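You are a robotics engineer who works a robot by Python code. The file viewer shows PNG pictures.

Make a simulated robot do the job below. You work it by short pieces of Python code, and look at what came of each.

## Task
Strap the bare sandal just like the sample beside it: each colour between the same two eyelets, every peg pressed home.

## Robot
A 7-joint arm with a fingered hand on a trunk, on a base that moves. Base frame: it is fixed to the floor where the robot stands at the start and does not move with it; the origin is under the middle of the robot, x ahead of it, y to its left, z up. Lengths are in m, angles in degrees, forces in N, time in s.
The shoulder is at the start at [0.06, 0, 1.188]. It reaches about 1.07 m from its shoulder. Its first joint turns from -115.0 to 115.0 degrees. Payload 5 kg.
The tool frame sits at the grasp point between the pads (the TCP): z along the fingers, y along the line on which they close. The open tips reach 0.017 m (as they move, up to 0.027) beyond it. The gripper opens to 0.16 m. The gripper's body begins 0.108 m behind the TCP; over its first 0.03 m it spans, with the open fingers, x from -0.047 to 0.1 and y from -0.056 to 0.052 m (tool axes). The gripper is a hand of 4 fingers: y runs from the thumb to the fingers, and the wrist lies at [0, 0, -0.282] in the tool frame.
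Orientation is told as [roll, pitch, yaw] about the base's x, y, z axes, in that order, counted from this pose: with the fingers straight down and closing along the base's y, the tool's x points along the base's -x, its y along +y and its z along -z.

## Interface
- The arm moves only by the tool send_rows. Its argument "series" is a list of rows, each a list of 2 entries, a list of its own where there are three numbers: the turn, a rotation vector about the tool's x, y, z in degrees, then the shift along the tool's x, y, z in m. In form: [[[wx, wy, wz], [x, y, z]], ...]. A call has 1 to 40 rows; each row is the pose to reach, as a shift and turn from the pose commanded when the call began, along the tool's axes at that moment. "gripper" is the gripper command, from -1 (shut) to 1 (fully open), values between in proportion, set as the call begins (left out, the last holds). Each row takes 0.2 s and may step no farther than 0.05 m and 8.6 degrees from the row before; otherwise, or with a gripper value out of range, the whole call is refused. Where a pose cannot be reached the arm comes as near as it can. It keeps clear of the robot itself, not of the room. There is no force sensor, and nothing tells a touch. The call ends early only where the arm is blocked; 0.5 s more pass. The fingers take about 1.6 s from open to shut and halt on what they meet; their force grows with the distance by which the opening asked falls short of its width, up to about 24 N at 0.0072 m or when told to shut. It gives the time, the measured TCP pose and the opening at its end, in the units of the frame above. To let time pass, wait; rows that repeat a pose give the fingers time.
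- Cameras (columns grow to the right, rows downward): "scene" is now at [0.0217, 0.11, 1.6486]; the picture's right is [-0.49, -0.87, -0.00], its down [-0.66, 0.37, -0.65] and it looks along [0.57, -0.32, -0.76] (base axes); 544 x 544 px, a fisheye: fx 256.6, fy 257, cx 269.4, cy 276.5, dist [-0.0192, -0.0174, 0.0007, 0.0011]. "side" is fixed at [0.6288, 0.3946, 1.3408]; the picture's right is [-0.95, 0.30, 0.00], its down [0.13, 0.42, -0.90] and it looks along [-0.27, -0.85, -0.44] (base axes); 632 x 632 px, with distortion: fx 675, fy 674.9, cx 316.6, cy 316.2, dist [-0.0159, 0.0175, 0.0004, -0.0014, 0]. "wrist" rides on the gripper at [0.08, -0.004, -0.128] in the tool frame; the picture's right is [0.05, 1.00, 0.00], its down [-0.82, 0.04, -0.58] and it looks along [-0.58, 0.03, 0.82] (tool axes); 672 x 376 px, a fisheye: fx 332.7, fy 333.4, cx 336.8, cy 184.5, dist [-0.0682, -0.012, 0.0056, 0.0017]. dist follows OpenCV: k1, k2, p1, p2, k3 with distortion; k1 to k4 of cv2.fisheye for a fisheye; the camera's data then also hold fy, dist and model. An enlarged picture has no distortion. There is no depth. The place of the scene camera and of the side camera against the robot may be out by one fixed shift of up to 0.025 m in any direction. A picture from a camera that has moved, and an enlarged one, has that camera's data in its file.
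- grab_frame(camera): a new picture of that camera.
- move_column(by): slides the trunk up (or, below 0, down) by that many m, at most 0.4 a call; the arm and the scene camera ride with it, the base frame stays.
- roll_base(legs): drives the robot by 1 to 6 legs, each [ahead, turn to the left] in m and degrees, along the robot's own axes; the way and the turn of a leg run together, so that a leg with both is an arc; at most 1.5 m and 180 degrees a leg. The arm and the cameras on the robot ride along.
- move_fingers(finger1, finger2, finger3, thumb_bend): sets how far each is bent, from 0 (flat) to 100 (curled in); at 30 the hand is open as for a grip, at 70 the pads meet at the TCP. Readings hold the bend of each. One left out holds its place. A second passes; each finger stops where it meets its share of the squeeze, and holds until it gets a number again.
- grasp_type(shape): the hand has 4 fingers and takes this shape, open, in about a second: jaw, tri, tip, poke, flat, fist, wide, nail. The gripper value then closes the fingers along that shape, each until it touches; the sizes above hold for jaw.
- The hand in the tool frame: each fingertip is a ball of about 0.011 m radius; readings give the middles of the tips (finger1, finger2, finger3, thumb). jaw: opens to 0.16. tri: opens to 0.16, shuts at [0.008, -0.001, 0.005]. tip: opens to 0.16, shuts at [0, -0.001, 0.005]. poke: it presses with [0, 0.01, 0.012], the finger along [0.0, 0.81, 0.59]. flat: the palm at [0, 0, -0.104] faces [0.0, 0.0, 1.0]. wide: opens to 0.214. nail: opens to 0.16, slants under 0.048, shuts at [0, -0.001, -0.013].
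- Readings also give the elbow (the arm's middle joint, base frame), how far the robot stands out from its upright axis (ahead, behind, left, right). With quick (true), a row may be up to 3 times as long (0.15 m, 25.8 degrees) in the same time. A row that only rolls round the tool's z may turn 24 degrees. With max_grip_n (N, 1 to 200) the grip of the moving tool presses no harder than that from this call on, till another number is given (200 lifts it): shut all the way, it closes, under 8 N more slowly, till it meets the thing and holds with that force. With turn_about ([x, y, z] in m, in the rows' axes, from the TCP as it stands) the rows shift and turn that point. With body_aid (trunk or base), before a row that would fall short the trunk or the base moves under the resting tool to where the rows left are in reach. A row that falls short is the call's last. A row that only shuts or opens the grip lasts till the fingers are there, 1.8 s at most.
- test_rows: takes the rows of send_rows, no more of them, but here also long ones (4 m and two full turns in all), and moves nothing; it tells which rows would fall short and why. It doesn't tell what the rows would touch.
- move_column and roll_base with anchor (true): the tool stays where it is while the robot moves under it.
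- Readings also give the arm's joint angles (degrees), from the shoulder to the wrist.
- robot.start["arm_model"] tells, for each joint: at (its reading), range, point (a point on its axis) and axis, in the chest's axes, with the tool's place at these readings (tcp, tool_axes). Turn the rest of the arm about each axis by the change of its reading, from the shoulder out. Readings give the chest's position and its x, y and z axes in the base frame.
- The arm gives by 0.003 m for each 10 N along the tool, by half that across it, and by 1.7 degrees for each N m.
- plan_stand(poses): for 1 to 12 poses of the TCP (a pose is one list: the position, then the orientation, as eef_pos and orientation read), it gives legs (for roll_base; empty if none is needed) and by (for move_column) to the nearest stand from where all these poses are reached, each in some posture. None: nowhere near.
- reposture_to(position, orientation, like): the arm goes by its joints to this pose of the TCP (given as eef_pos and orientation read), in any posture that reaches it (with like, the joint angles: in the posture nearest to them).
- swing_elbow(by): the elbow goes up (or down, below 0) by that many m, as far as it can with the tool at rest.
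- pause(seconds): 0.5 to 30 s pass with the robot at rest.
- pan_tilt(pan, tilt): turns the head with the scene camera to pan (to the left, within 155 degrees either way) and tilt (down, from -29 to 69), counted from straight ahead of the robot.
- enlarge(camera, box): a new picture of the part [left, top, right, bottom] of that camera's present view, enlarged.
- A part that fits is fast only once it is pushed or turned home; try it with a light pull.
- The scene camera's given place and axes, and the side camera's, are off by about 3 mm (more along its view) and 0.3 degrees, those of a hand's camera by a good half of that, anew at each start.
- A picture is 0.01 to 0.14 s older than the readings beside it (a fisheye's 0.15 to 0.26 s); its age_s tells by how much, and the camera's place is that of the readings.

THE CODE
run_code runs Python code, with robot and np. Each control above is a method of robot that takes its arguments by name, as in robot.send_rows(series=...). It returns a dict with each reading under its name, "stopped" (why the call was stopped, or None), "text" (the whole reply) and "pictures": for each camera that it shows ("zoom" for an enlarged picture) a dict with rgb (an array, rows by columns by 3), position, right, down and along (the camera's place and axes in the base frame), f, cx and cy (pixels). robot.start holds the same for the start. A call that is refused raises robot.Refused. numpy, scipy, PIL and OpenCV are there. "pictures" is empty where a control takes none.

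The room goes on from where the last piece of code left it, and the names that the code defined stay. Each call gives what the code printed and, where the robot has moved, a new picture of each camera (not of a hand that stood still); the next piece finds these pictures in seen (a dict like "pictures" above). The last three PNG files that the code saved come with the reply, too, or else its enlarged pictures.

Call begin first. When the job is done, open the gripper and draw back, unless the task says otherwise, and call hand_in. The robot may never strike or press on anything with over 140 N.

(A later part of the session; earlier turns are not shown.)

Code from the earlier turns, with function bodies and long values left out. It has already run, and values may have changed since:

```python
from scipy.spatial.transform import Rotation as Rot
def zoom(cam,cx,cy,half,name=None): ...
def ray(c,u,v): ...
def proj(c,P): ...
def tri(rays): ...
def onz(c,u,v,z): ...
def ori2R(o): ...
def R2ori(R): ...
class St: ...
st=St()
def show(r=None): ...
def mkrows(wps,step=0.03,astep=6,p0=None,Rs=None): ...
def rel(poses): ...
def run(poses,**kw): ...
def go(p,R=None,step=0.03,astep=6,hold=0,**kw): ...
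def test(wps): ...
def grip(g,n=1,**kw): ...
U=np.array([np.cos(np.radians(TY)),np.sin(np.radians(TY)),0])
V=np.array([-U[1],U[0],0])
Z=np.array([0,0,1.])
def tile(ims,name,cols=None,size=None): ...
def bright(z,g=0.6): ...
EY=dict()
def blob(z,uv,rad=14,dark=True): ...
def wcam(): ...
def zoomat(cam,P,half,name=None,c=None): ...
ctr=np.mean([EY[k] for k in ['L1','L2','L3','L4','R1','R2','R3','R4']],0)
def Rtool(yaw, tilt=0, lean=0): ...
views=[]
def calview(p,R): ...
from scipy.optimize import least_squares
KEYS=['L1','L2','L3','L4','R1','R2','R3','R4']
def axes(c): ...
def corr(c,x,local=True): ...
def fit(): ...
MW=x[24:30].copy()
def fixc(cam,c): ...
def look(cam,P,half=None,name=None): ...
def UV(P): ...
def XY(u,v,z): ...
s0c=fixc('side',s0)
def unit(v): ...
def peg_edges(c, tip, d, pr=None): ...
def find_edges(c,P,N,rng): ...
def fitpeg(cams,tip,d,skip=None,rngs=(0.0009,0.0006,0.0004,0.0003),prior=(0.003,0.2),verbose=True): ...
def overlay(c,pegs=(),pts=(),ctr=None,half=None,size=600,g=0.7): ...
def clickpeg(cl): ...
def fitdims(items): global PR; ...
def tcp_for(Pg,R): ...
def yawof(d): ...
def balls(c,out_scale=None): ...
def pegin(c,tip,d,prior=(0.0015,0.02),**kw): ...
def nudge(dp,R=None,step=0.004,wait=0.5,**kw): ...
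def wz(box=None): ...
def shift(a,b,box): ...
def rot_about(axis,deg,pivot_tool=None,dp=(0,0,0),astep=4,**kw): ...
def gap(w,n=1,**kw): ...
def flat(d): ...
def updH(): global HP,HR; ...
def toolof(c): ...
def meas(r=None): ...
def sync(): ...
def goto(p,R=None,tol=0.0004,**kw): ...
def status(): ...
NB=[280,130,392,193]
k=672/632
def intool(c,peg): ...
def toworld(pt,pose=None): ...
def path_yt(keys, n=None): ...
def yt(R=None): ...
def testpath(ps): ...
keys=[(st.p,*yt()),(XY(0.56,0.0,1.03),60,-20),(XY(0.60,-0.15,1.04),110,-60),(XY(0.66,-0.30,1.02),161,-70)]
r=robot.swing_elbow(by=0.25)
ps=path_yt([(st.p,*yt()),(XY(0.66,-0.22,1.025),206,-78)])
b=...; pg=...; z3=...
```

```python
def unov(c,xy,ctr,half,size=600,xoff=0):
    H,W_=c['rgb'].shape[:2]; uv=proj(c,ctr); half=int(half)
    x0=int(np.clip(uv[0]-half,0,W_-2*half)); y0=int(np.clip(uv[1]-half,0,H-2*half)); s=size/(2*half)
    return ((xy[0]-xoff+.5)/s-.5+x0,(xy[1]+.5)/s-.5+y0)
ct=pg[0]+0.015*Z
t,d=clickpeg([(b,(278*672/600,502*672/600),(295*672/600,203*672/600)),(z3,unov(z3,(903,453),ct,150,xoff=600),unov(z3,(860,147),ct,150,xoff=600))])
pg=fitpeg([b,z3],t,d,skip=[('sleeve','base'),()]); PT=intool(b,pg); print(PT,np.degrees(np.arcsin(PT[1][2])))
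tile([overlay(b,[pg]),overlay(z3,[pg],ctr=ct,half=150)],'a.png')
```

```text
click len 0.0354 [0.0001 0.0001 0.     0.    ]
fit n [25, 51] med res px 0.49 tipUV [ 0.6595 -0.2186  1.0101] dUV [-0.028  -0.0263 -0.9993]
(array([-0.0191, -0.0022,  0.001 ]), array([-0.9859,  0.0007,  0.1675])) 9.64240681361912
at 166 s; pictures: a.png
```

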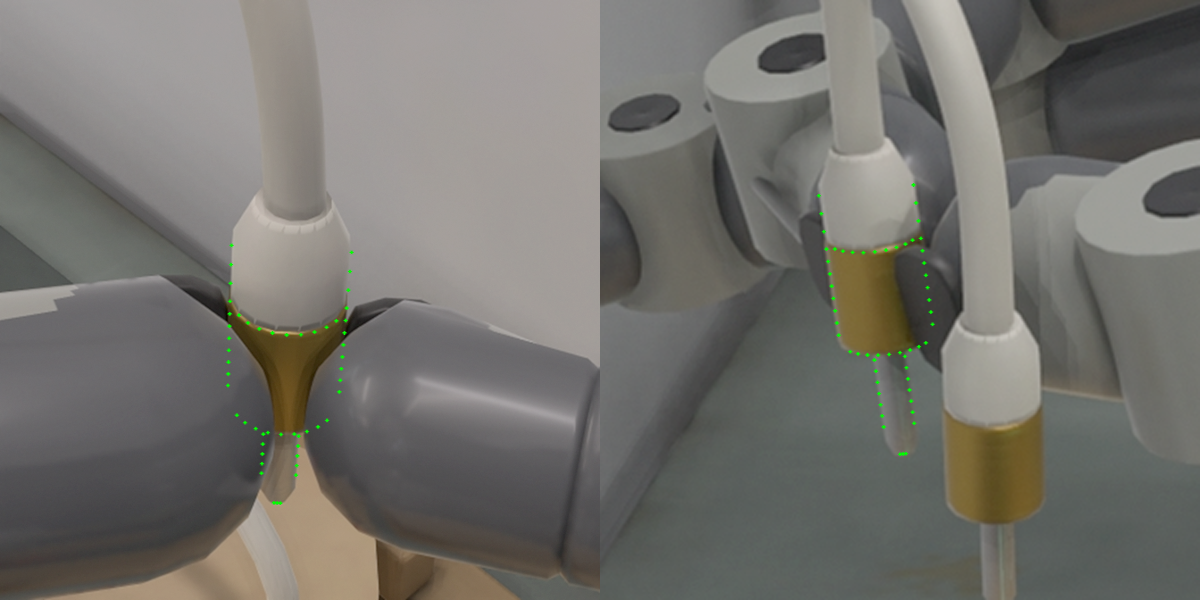

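```python
sc0=fixc('scene',robot.start['pictures']['scene'])
zl1=fixc('side',zoom('side',240,235,90)); 
vz=corr(views[1]['z'],MW)
P,e=tri([ray(s0c,290,187),ray(sc0,404,250)]); print('heel top',UV(P),e)
P,e=tri([ray(s0c,167,194),ray(sc0,381,221)]); print('toe',UV(P),e)
def pnp(c,keys=None,rad=None,occl=None,verbose=True):
    obs={}
    for k in keys or KEYS:
        uv=proj(c,EY[k]); sc=c['f']/((EY[k]-c['position'])@c['along'])
        b=blob(c,uv,rad=int(sc*0.0055))
        if b is not None and np.linalg.norm(b-uv)<sc*0.003: obs[k]=b
    return obs
def pnpfit(zs,keys=None,verbose=True):
    obs=[pnp(z,keys) for z in zs]
    def res(x):
        out=[(proj(corr(z,x),EY[k])-b)/(0.3*z['f']/1500) for z,o in zip(zs,obs) for k,b in o.items()]
        return np.concatenate(out+[x[:3]/0.0008,x[3:]/np.radians(0.15)])
    s=least_squares(res,np.zeros(6),x_scale=1e-3,loss='cauchy')
    if verbose: print('pnp',[list(o) for o in obs],'res',np.round(np.abs(s.fun[:-6]).reshape(-1,2).max(1),1),'dx mm',np.round(s.x[:3]*1000,2),np.round(np.degrees(s.x[3:]),2))
    return s.x
ps=path_yt([(st.p,*yt()),(XY(0.675,-0.275,1.025),203,-78)])
run(ps); st.last=robot.pause(seconds=1); status(); show(); print(st.last['elbow'])
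b=wz(NB); z3=look('side',meas()[0],53); ze=look('wrist',ctr,100)
x=pnpfit([ze]); b=corr(b,x)
pg=fitpeg([b,z3],*toworld(PT,toolof(b)),skip=[('sleeve','base'),()],rngs=(0.0015,0.001,0.0006,0.0004,0.0003)); PT2=intool(b,pg); print(PT2,np.degrees(np.arcsin(PT2[1][2])))
tile([overlay(b,[pg]),overlay(z3,[pg],ctr=pg[0]+0.015*Z,half=150),overlay(corr(ze,x),pts=[EY[k] for k in KEYS])],'a.png')
```

```text
heel top [ 0.5288 -0.5151  1.0285] [np.float64(0.0003305742129727683), np.float64(0.0003305742129725108)]
toe [ 0.7366 -0.5247  1.0109] [np.float64(0.002273936470942686), np.float64(0.0022739364709429585)]
UV [ 0.6774 -0.2746  1.0302] lag mm [-0.1  0.1 -2.8] ori [  -0.3   78.2 -157.3] gap 0.0003 bend [14.0, 74.0, 15.0, 60.0] tips [0.0002, 0.0104, -0.0115] [-0.0002, -0.0165, -0.013]
t 167.8 pos [0.5506, -0.4811, 1.0263] ori [-0.4, 78.2, -157.5] gap 0.0003 q [40.1, 69.4, -44.9, 81.4, 61.4, 138.9, -98.9] stopped None
[0.3264, -0.2606, 1.305]
pnp [['L1', 'L2', 'L3', 'L4', 'R1', 'R2']] res [0.2 0.2 0.3 0.3 0.2 0.4] dx mm [-0.2   0.03  0.63] [-0.02 -0.06 -0.01]
fit n [21, 52] med res px 0.34 tipUV [ 0.6748 -0.2737  1.0098] dUV [-0.019  -0.0238 -0.9995]
(array([-0.0197, -0.002 ,  0.0024]), array([-0.9844,  0.0066,  0.1757])) 10.119868312018331
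at 168 s; pictures: scene, wrist, side, a.png
```

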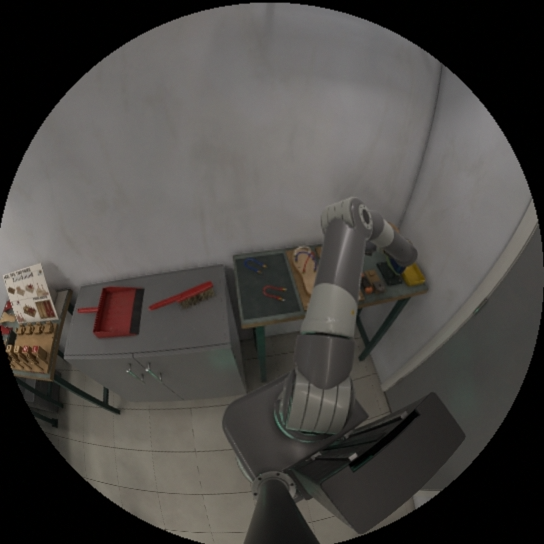

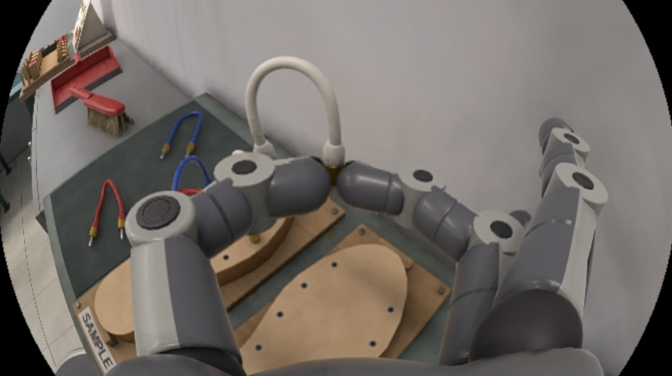

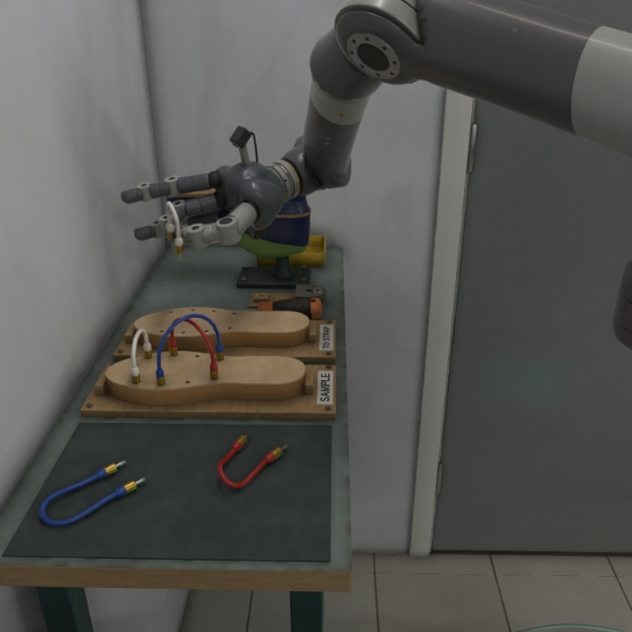

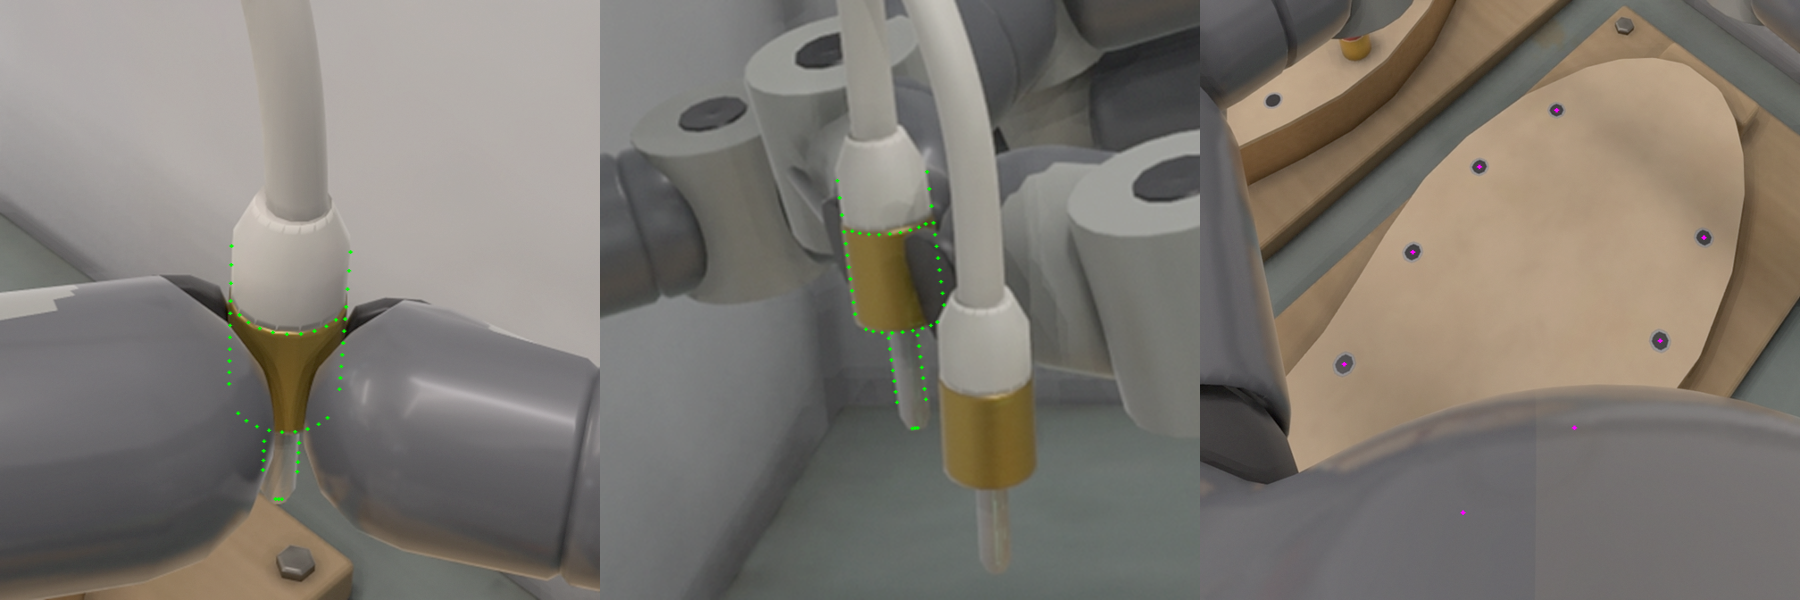

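```python
PT=(0.7*PT2[0]+0.3*PT[0],unit(0.5*PT2[1]+0.5*PT[1]))
Ri=Rtool(171,-75)
def tcp_tip(P,R): return np.array(P)-R@PT[0]
ps=path_yt([(st.p,*yt()),(XY(0.677,-0.26,1.03),171,-75),(tcp_tip(EY['R1']+0.09*Z,Ri)+st.off,171,-75),(tcp_tip(EY['R1']+0.035*Z,Ri)+st.off,171,-75)])
if testpath(ps):
    run(ps); st.last=robot.pause(seconds=1); status(); show(); print(st.last['elbow'])
def locate(keys=None):
    c=fixc('wrist',robot.grab_frame(camera='wrist')['pictures']['wrist'])
    uv=np.array([proj(c,EY[k]) for k in keys or KEYS]); uv=uv[(uv[:,1]>5)&(uv[:,1]<362)]
    m=(uv.max(0)+uv.min(0))/2; half=max(56,(uv.max(0)-uv.min(0)).max()/2+16)
    z=fixc('wrist',zoom('wrist',m[0],min(m[1],376-half*376/672),half))
    x=pnpfit([z],keys); return x,corr(z,x)
x,ze=locate(); b=corr(wz(NB),x); pg=toworld(PT,toolof(b)); print('tip-eyelet mm',UV(pg[0]-EY['R1'])*1000,UV(pg[1]))
z3=look('side',EY['R1']-0.06*U+0.03*Z,110)
tile([overlay(b,[pg]),overlay(ze,pts=[EY[k] for k in KEYS]),overlay(z3,[pg])],'a.png')
```

```text
every row is in reach
fingertips at the last pose, as now bent (base frame): [[0.544, -0.643, 0.975], [0.545, -0.542, 0.947], [0.529, -0.641, 0.917], [0.547, -0.516, 0.948]]
UV [ 0.7029 -0.3216  0.947 ] lag mm [ 0.1 -0.6 -2.1] ori [ -0.1  75.  170.7] gap 0.0003 bend [14.0, 74.0, 15.0, 60.0] tips [0.0002, 0.0104, -0.0115] [-0.0002, -0.0165, -0.013]
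t 172.3 pos [0.5562, -0.5337, 0.9454] ori [0.1, 75.0, 170.9] gap 0.0003 q [25.5, 77.1, -52.6, 98.5, 110.1, 114.6, -79.1] stopped None
[0.3929, -0.1928, 1.2545]
pnp [['L2', 'R1', 'R2', 'R3']] res [30.8  0.1  0.3  0.3] dx mm [ 0.82 -0.22 -0.99] [ 0.04 -0.02 -0.08]
tip-eyelet mm [-0.3443 -0.1443 38.1391] [-0.0873 -0.0191 -0.996 ]
at 172 s; pictures: scene, wrist, side, a.png
```

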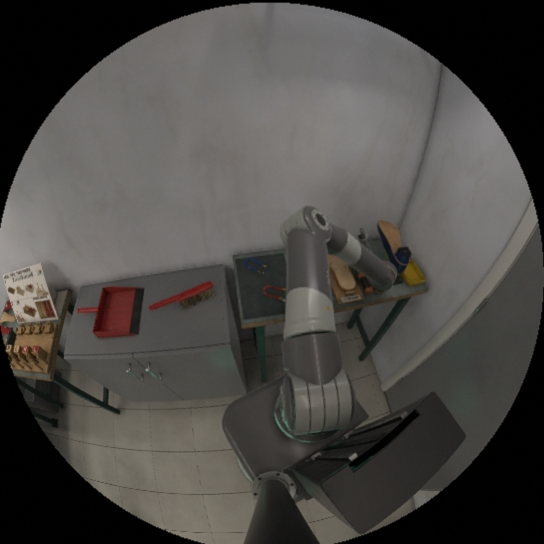

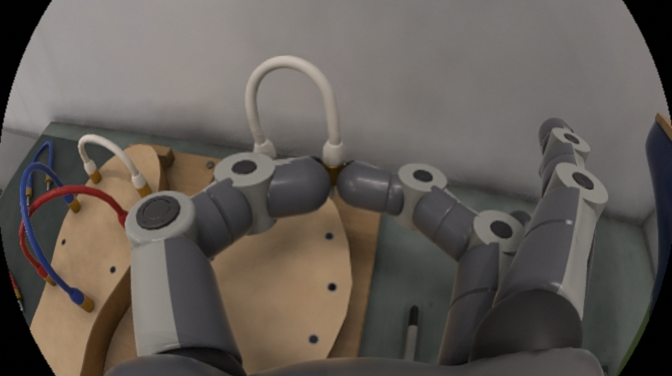

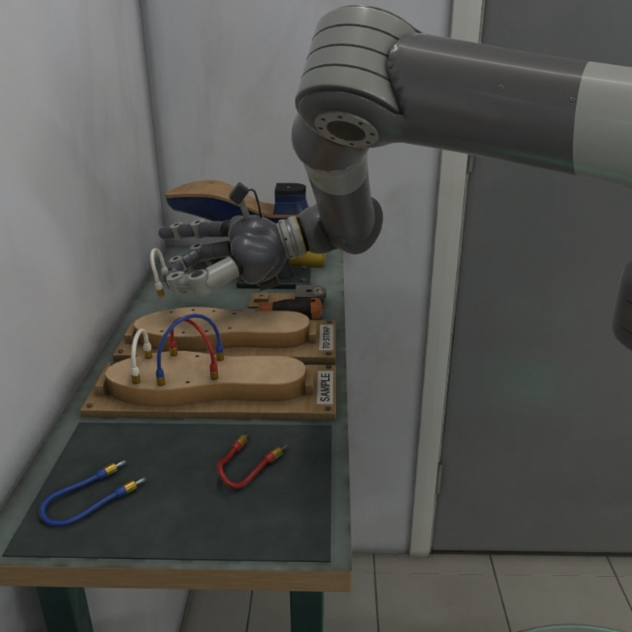

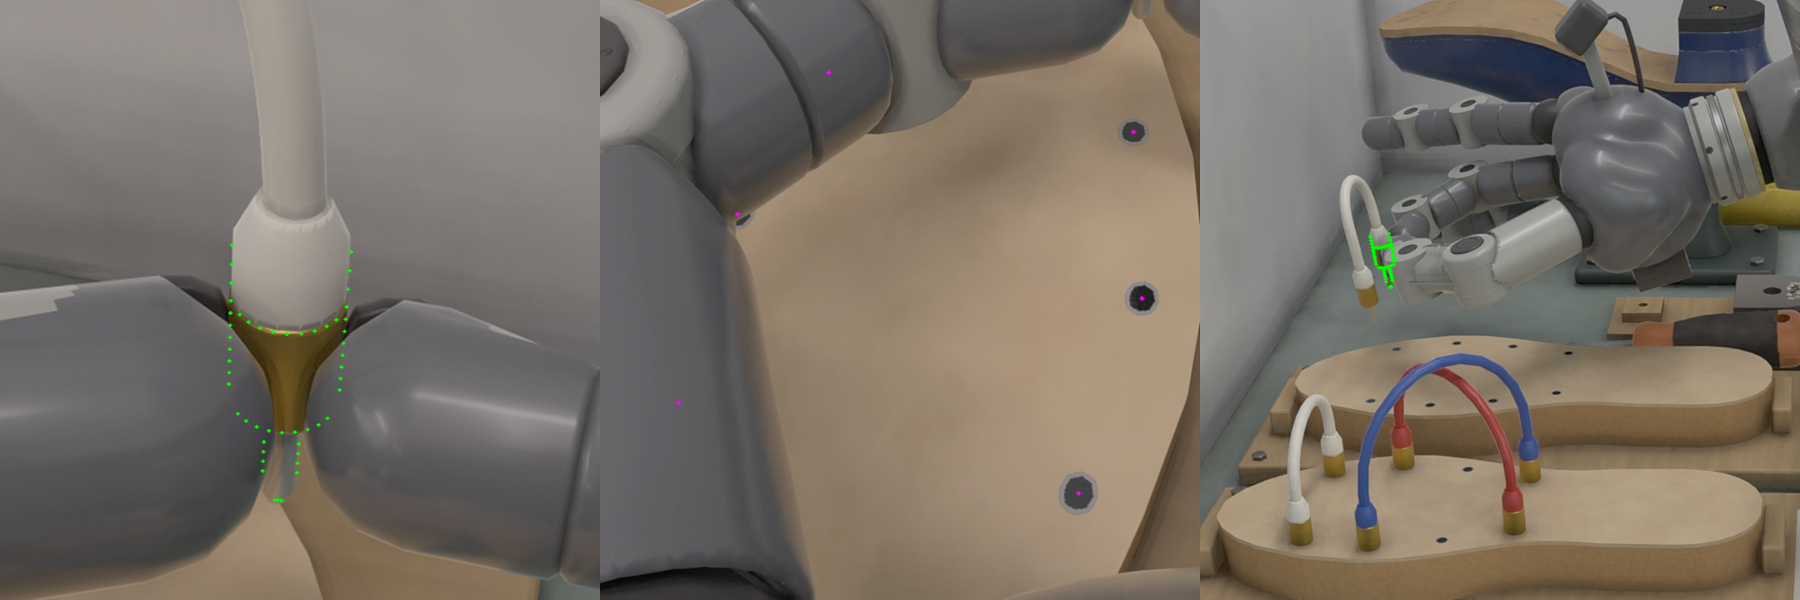

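```python
def err(key,keys=None):
    x,ze=locate(keys); b=corr(wz([280,150,392,213]),x); pg=toworld(PT,toolof(b)); e=pg[0]-EY[key]
    print('tip-eyelet mm',np.round(UV(e)*1000,2),'dir',UV(pg[1])); return e,b,pg,ze
RK=['R1','R2','R3','R4']
nudge(-0.026*Z,step=0.008); e,b,pg,ze=err('R1',RK); print(st.last['elbow'])
nudge(-e+0.005*Z); e,b,pg,ze=err('R1',RK)
z3=look('side',EY['R1']-0.06*U+0.02*Z,100); z4=look('side',EY['R1']+0.01*Z,53)
tile([overlay(b,[pg],[EY['R1']]),overlay(z3),overlay(z4,[pg],ctr=EY['R1']+0.01*Z,half=160)],'a.png')
```

```text
pnp [['R1', 'R2', 'R3']] res [0.3 0.4 0.2] dx mm [-0.06 -0.08 -1.07] [ 0.06 -0.02 -0.01]
tip-eyelet mm [-0.56  0.22 11.84] dir [-0.0875 -0.02   -0.996 ]
[0.3923, -0.1994, 1.2376]
pnp [['R1', 'R2', 'R3']] res [0.2 3.6 0.2] dx mm [ 1.13 -0.61 -0.57] [ 0.05  0.01 -0.05]
tip-eyelet mm [ 0.18 -0.24  4.41] dir [-0.0863 -0.0179 -0.9961]
at 176 s; pictures: scene, wrist, side, a.png
```

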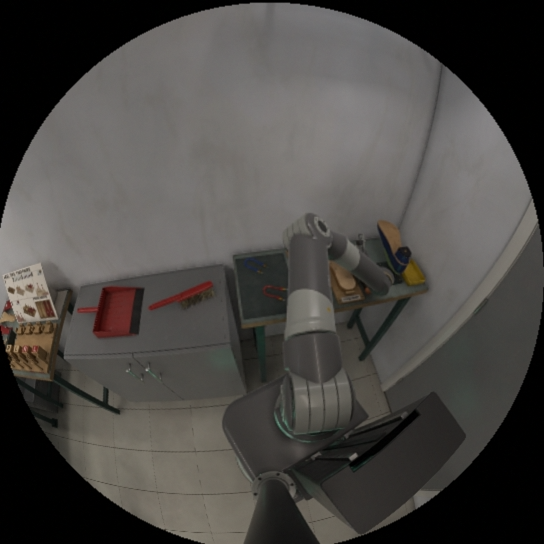

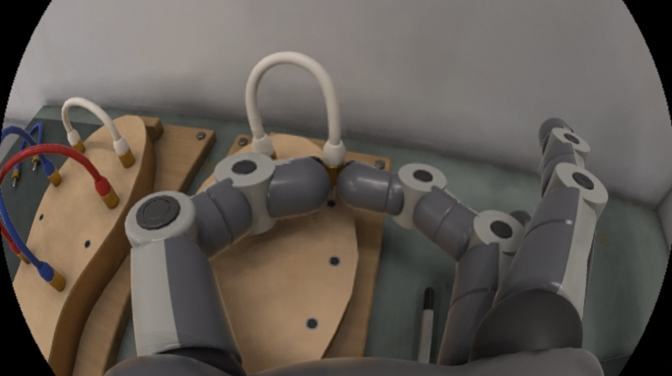

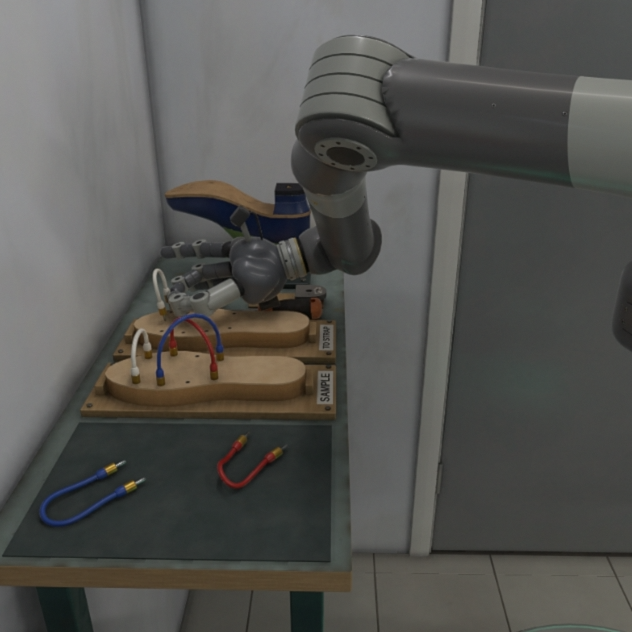

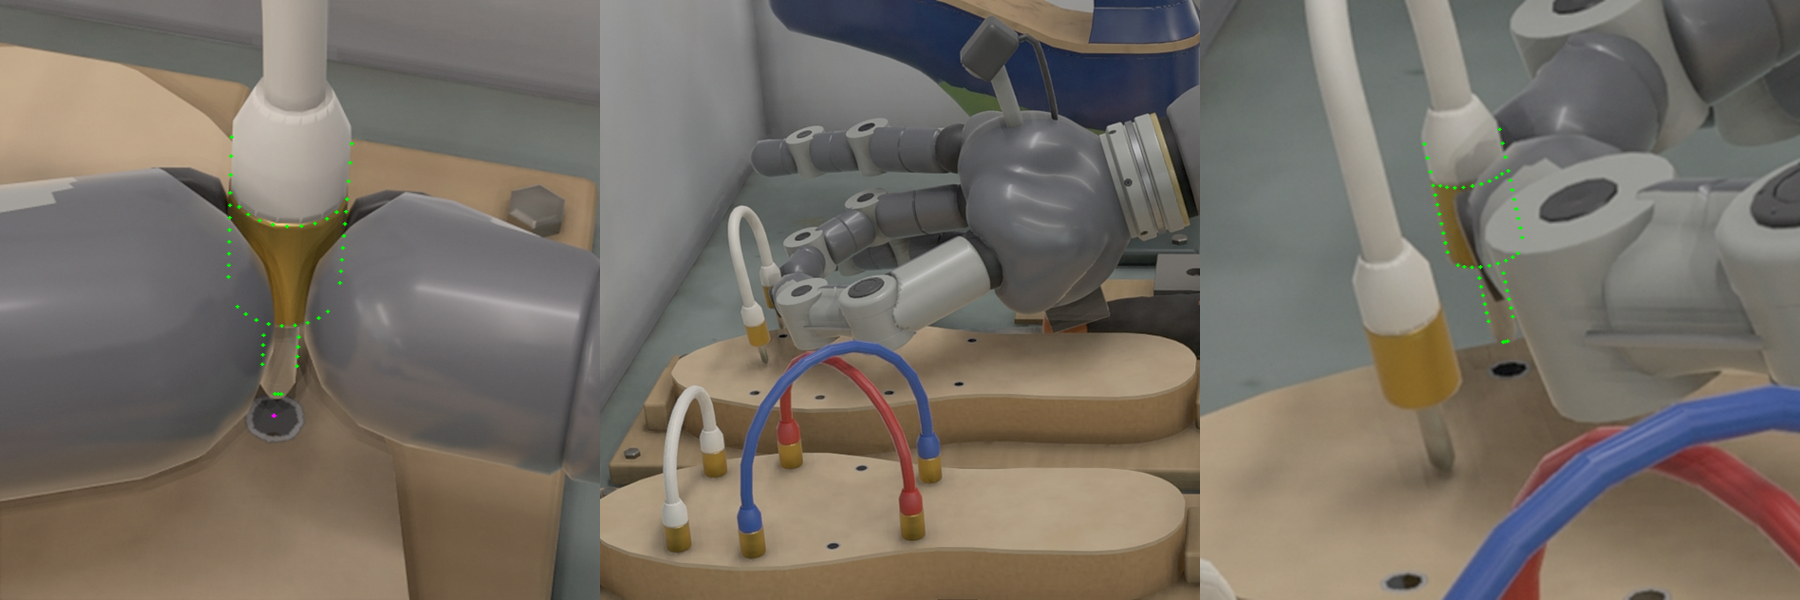

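```python
def snap(key,keys,skipfit=False):
    e,b,pg,ze=err(key,keys); z4=look('side',EY[key]+0.01*Z,53)
    return e,[overlay(b,[pg],[EY[key]],size=480),overlay(z4,[pg],ctr=EY[key]+0.01*Z,half=130,size=480)]
nudge(np.r_[-e[:2],-0.0055],step=0.0015); e,i1=snap('R1',['R2','R3'])
nudge(-0.003*Z,step=0.001); e,i2=snap('R1',['R2','R3'])
tile(i1+i2,'a.png'); status()
```

```text
pnp [['R2', 'R3']] res [0.1 0.1] dx mm [ 0.31 -0.31 -0.23] [ 0.04 -0.01 -0.06]
tip-eyelet mm [-0.06 -0.3  -0.28] dir [-0.0869 -0.02   -0.996 ]
pnp [['R2', 'R3']] res [0.2 0.1] dx mm [ 1.15 -0.58 -0.48] [ 0.05 -0.01 -0.08]
tip-eyelet mm [ 0.22  0.09 -2.13] dir [-0.0875 -0.0195 -0.996 ]
UV [ 0.7027 -0.3211  0.9067] lag mm [ 0.7 -1.1 -3.2] ori [ -0.1  74.9 170.8] gap 0.0004 bend [14.0, 74.0, 15.0, 60.0] tips [0.0002, 0.0104, -0.0115] [0.0003, -0.0152, -0.0128]
at 178 s; pictures: scene, wrist, side, a.png
```

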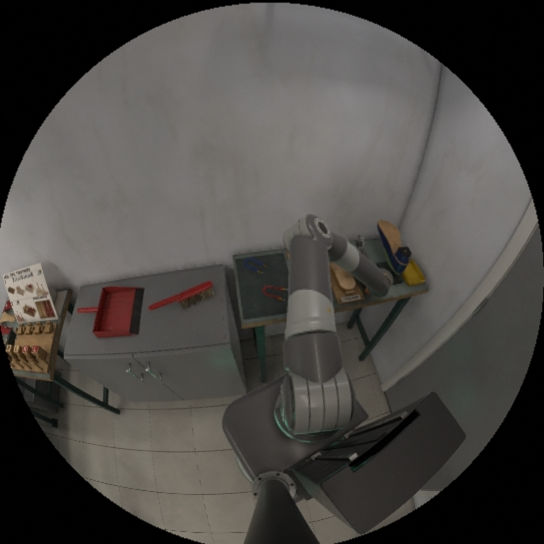

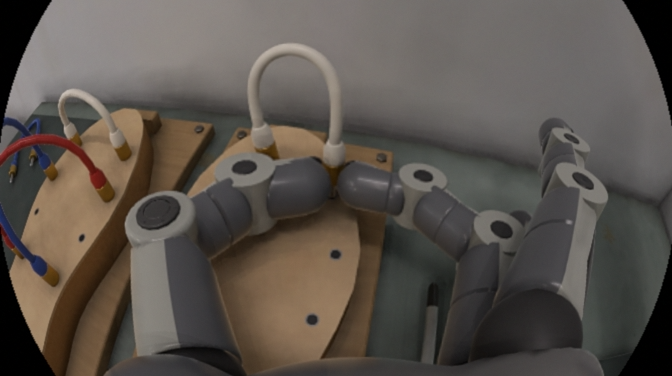

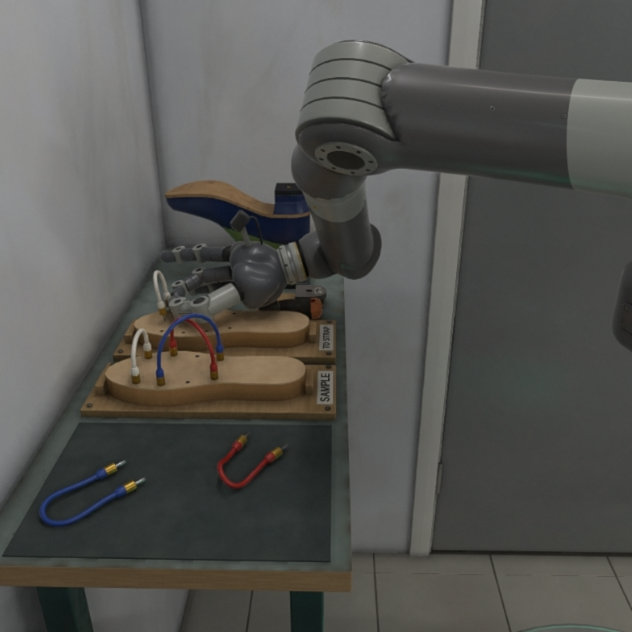

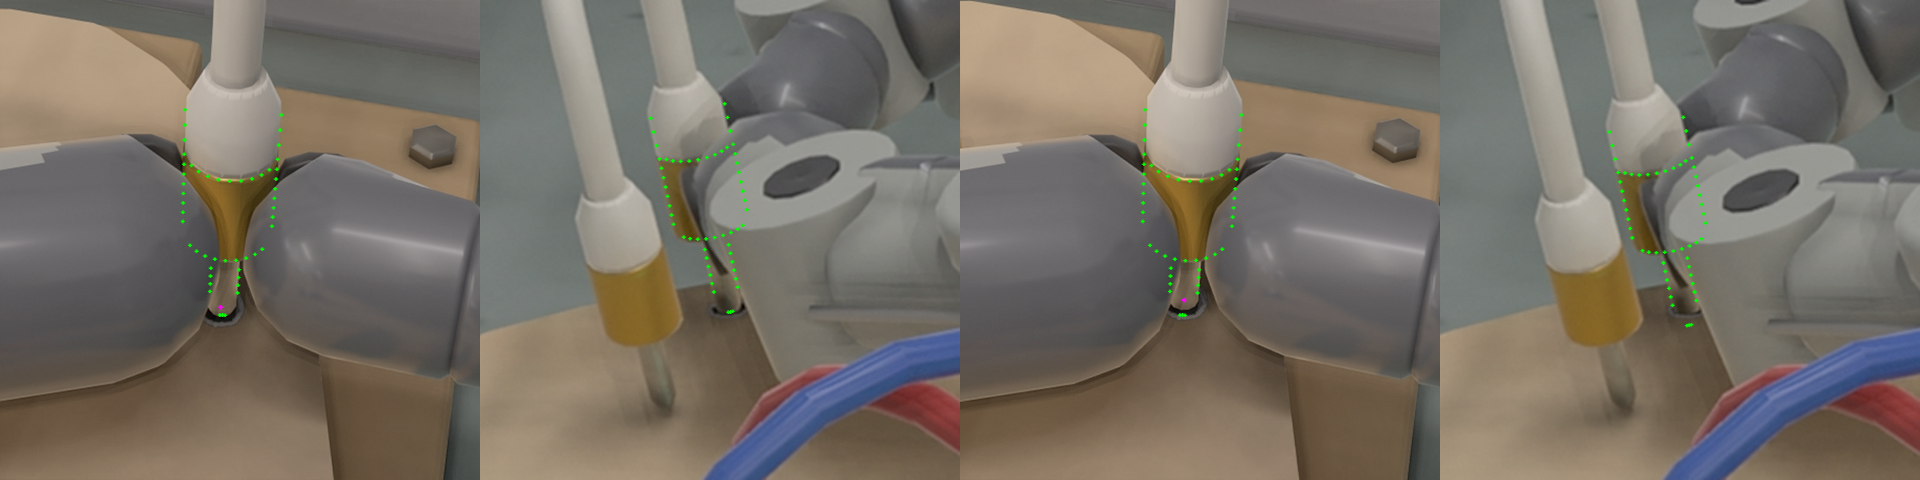

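```python
nudge(-0.0025*Z-0.0007*U,step=0.001); e,i1=snap('R1',['R2','R3']); status()
nudge(-0.002*Z-0.0005*U,step=0.001); e,i2=snap('R1',['R2','R3']); status()
tile(i1+i2,'a.png'); z3=look('side',EY['R1']-0.06*U+0.02*Z,80,'b.png')
```

```text
pnp [['R2', 'R3']] res [0.2 0.1] dx mm [-0.1  -1.85 -0.11] [ 0.04 -0.07 -0.08]
tip-eyelet mm [-0.76 -0.12 -5.14] dir [-0.087  -0.0207 -0.996 ]
UV [ 0.7009 -0.323   0.9033] lag mm [ 1.8  0.8 -2.3] ori [  0.4  75.  171.2] gap 0.0008 bend [14.0, 74.0, 15.0, 60.0] tips [0.0002, 0.0104, -0.0115] [0.0003, -0.0152, -0.0128]
pnp [['R2', 'R3']] res [0.1 0.1] dx mm [ 0.67 -0.78 -1.95] [ 0.05  0.02 -0.04]
tip-eyelet mm [-1.68 -0.39 -8.03] dir [-0.0867 -0.0202 -0.996 ]
UV [ 0.7016 -0.3219  0.8997] lag mm [ 0.6 -0.2 -0.7] ori [  0.2  75.  171. ] gap 0.0007 bend [14.0, 74.0, 15.0, 60.0] tips [0.0002, 0.0104, -0.0115] [-0.0001, -0.0151, -0.0142]
at 182 s; pictures: scene, wrist, side, a.png, b.png
```

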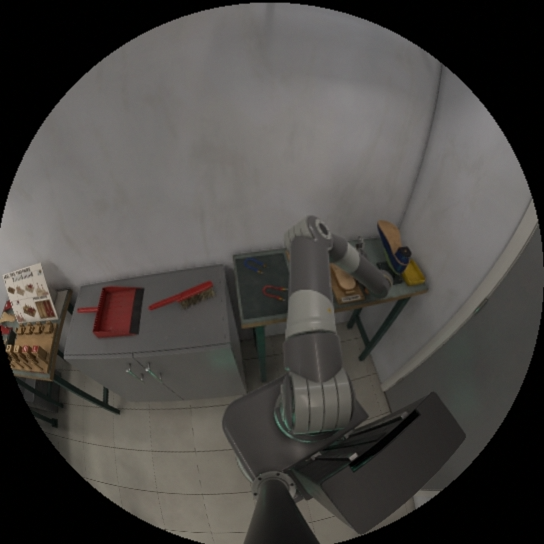

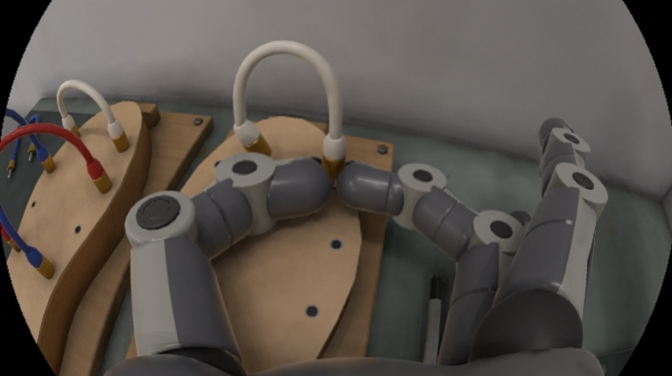

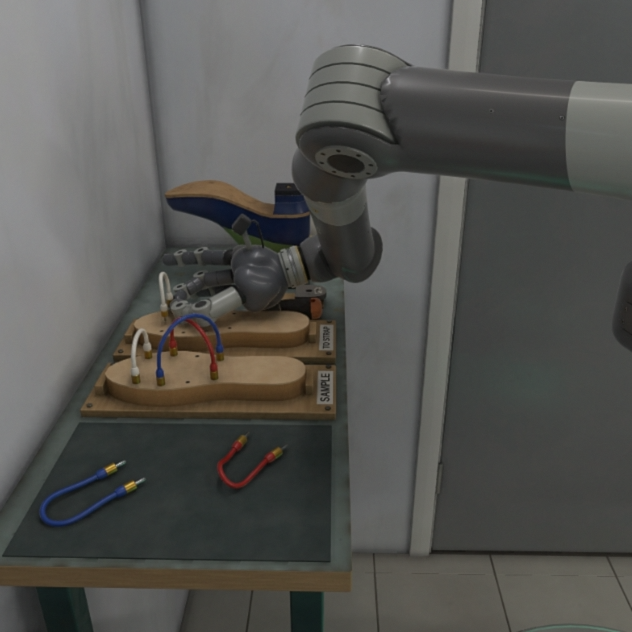

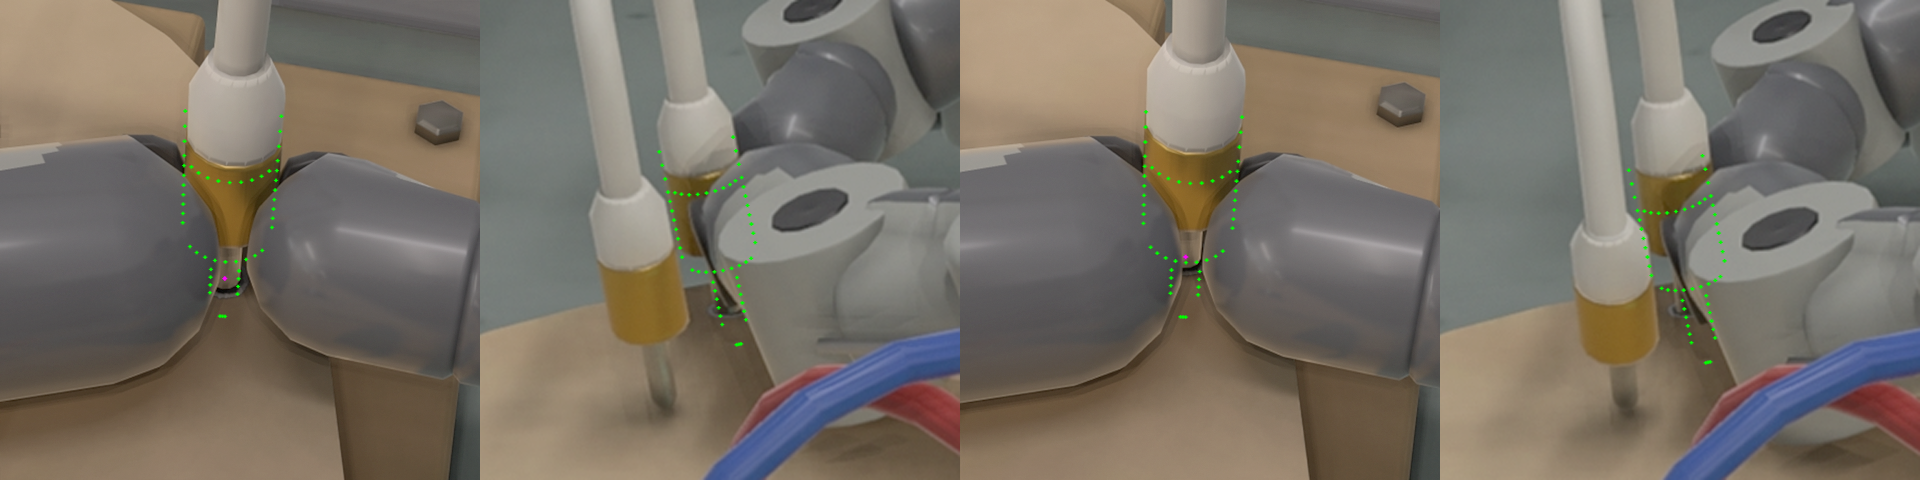

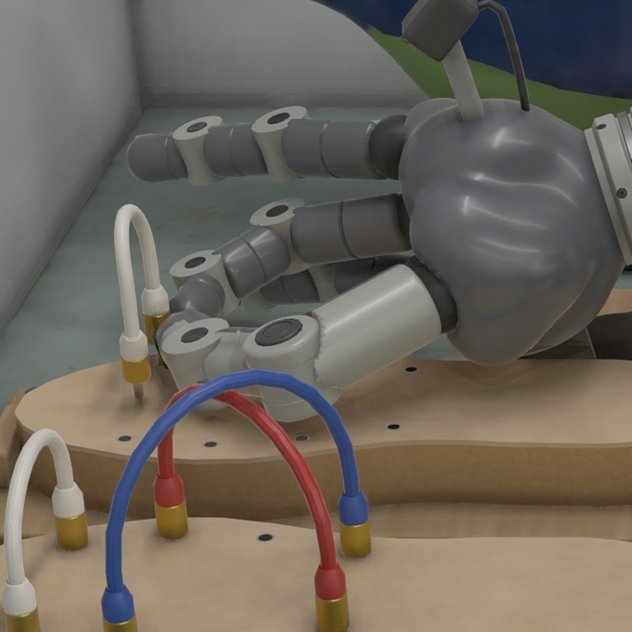

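```python
NB2=[280,140,392,203]
def pair(P,box=None,half=130,size=480,pegs=()):
    return [overlay(wz(box or NB2),pegs,size=size),overlay(look('side',P,53),pegs,ctr=P,half=half,size=size)]
Pk=EY['R1']+0.014*Z
nudge(-0.001*U,step=0.001); i1=pair(Pk)
gap(0.0065); status(); i2=pair(Pk)
tile(i1+i2,'a.png')
```

```text
UV [ 0.7011 -0.3237  0.9   ] lag mm [ 0.1  1.6 -1. ] ori [  0.6  75.  171.3] gap 0.0067 bend [1.0, 73.0, 1.0, 59.0] tips [-0.0002, 0.0134, -0.0107] [-0.0005, -0.0165, -0.0136]
at 184 s; pictures: scene, wrist, side, a.png
```

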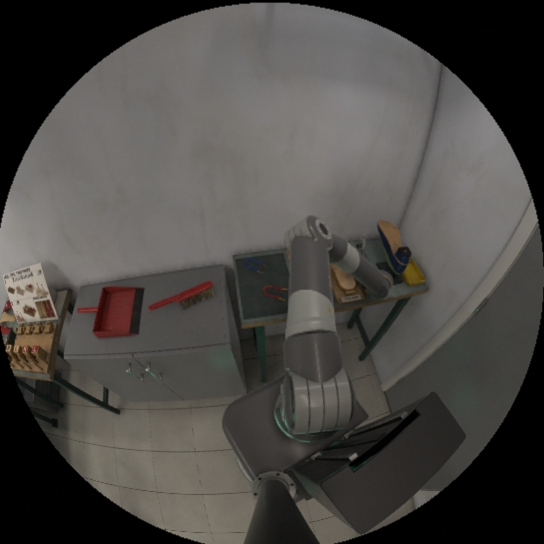

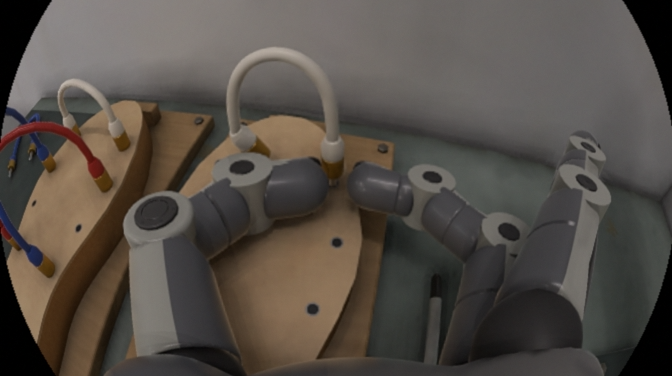

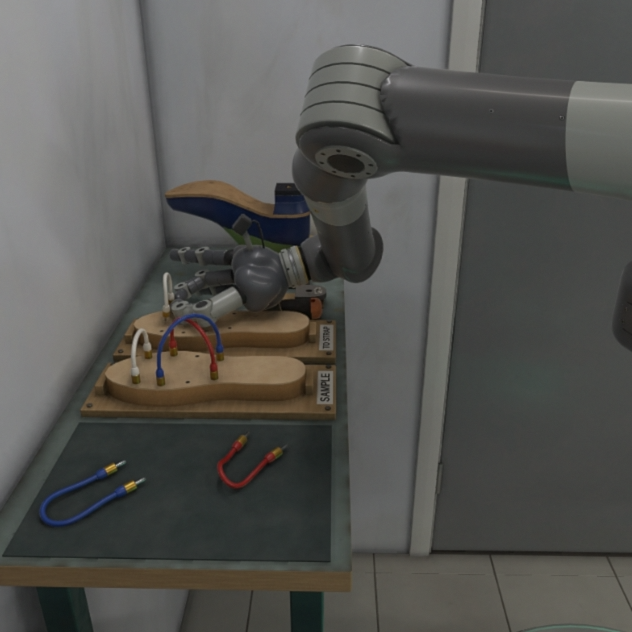

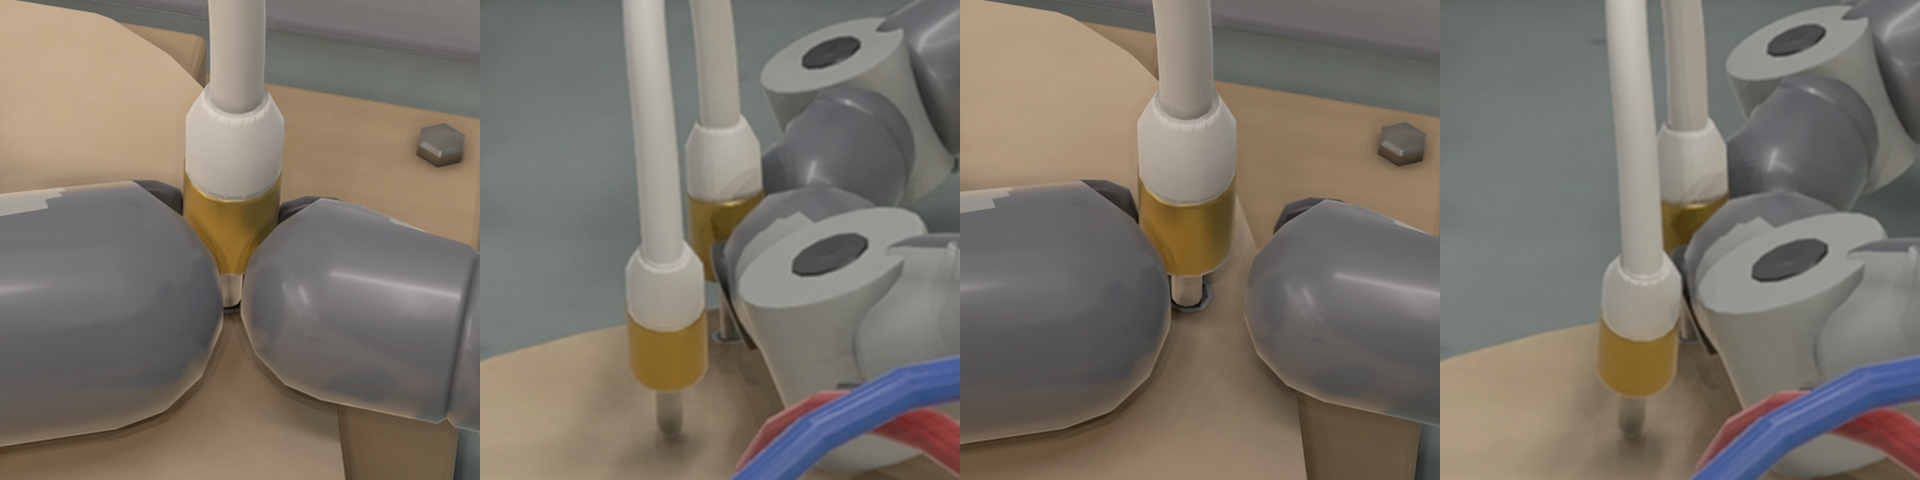

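```python
nudge(0.005*Z,step=0.001); i1=pair(Pk); nudge(0.005*Z,step=0.001); i2=pair(Pk); status()
tile(i1+i2,'a.png')
```

```text
UV [ 0.702  -0.323   0.9112] lag mm [-0.8  0.9 -2.1] ori [  0.1  74.9 170.8] gap 0.0067 bend [3.0, 73.0, 1.0, 59.0] tips [-0.0002, 0.0134, -0.0107] [-0.0005, -0.0165, -0.0136]
at 188 s; pictures: scene, wrist, side, a.png
```

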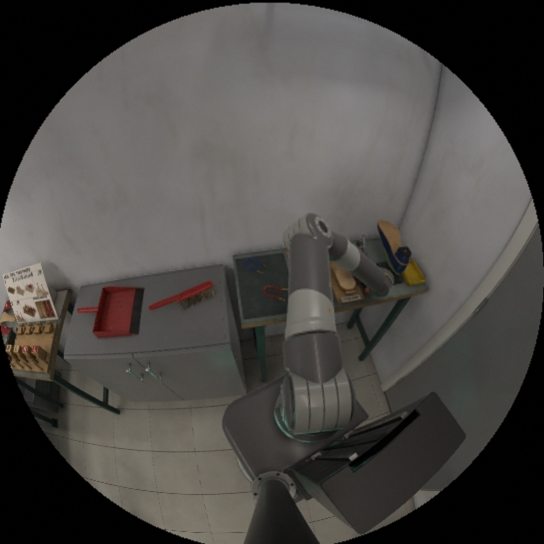

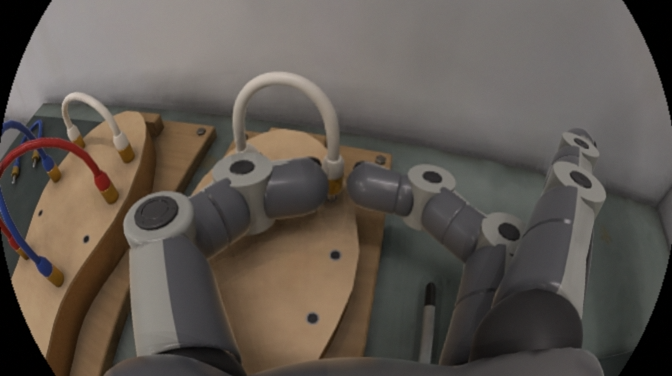

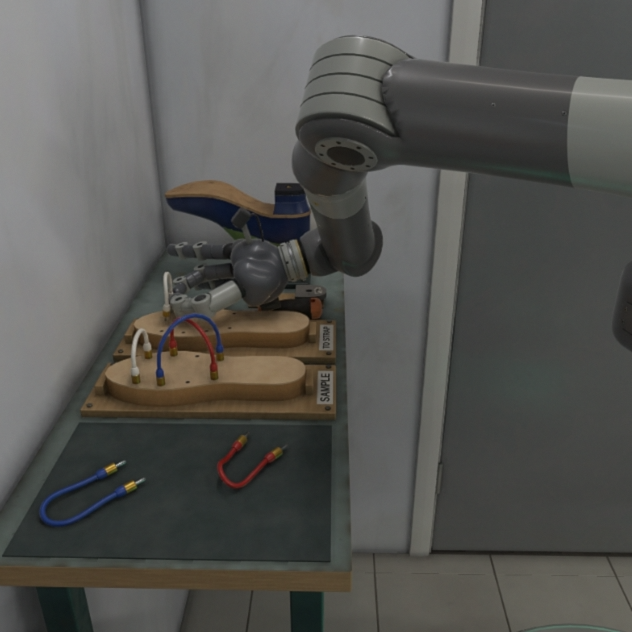

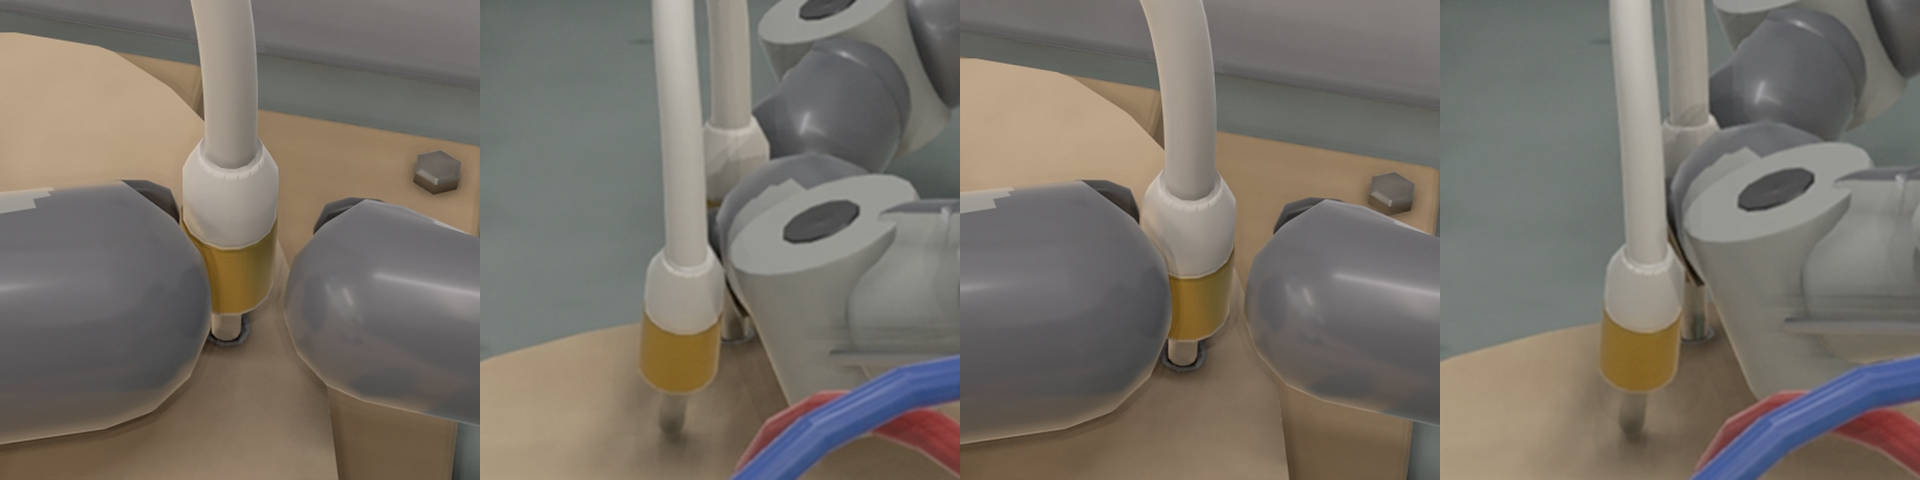

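```python
nudge(0.0008*U+0.0004*V,step=0.001)
grip(-1,1,max_grip_n=15); st.last=robot.pause(seconds=0.5); status(); i1=pair(Pk)
nudge(-0.004*Z,step=0.001); status(); i2=pair(Pk)
tile(i1+i2,'a.png')
```

```text
UV [ 0.7012 -0.3226  0.9097] lag mm [ 0.8  0.9 -0.7] ori [  0.2  74.9 171.1] gap 0.0001 bend [22.0, 74.0, 22.0, 85.0] tips [0.0001, 0.0103, -0.0114] [-0.0003, -0.0147, -0.0134]
UV [ 0.7024 -0.3223  0.9089] lag mm [-0.4  0.6 -3.9] ori [  0.   75.1 170.8] gap 0.0002 bend [27.0, 74.0, 28.0, 85.0] tips [0.0001, 0.0103, -0.0114] [-0.0003, -0.0147, -0.0134]
at 192 s; pictures: scene, wrist, side, a.png
```

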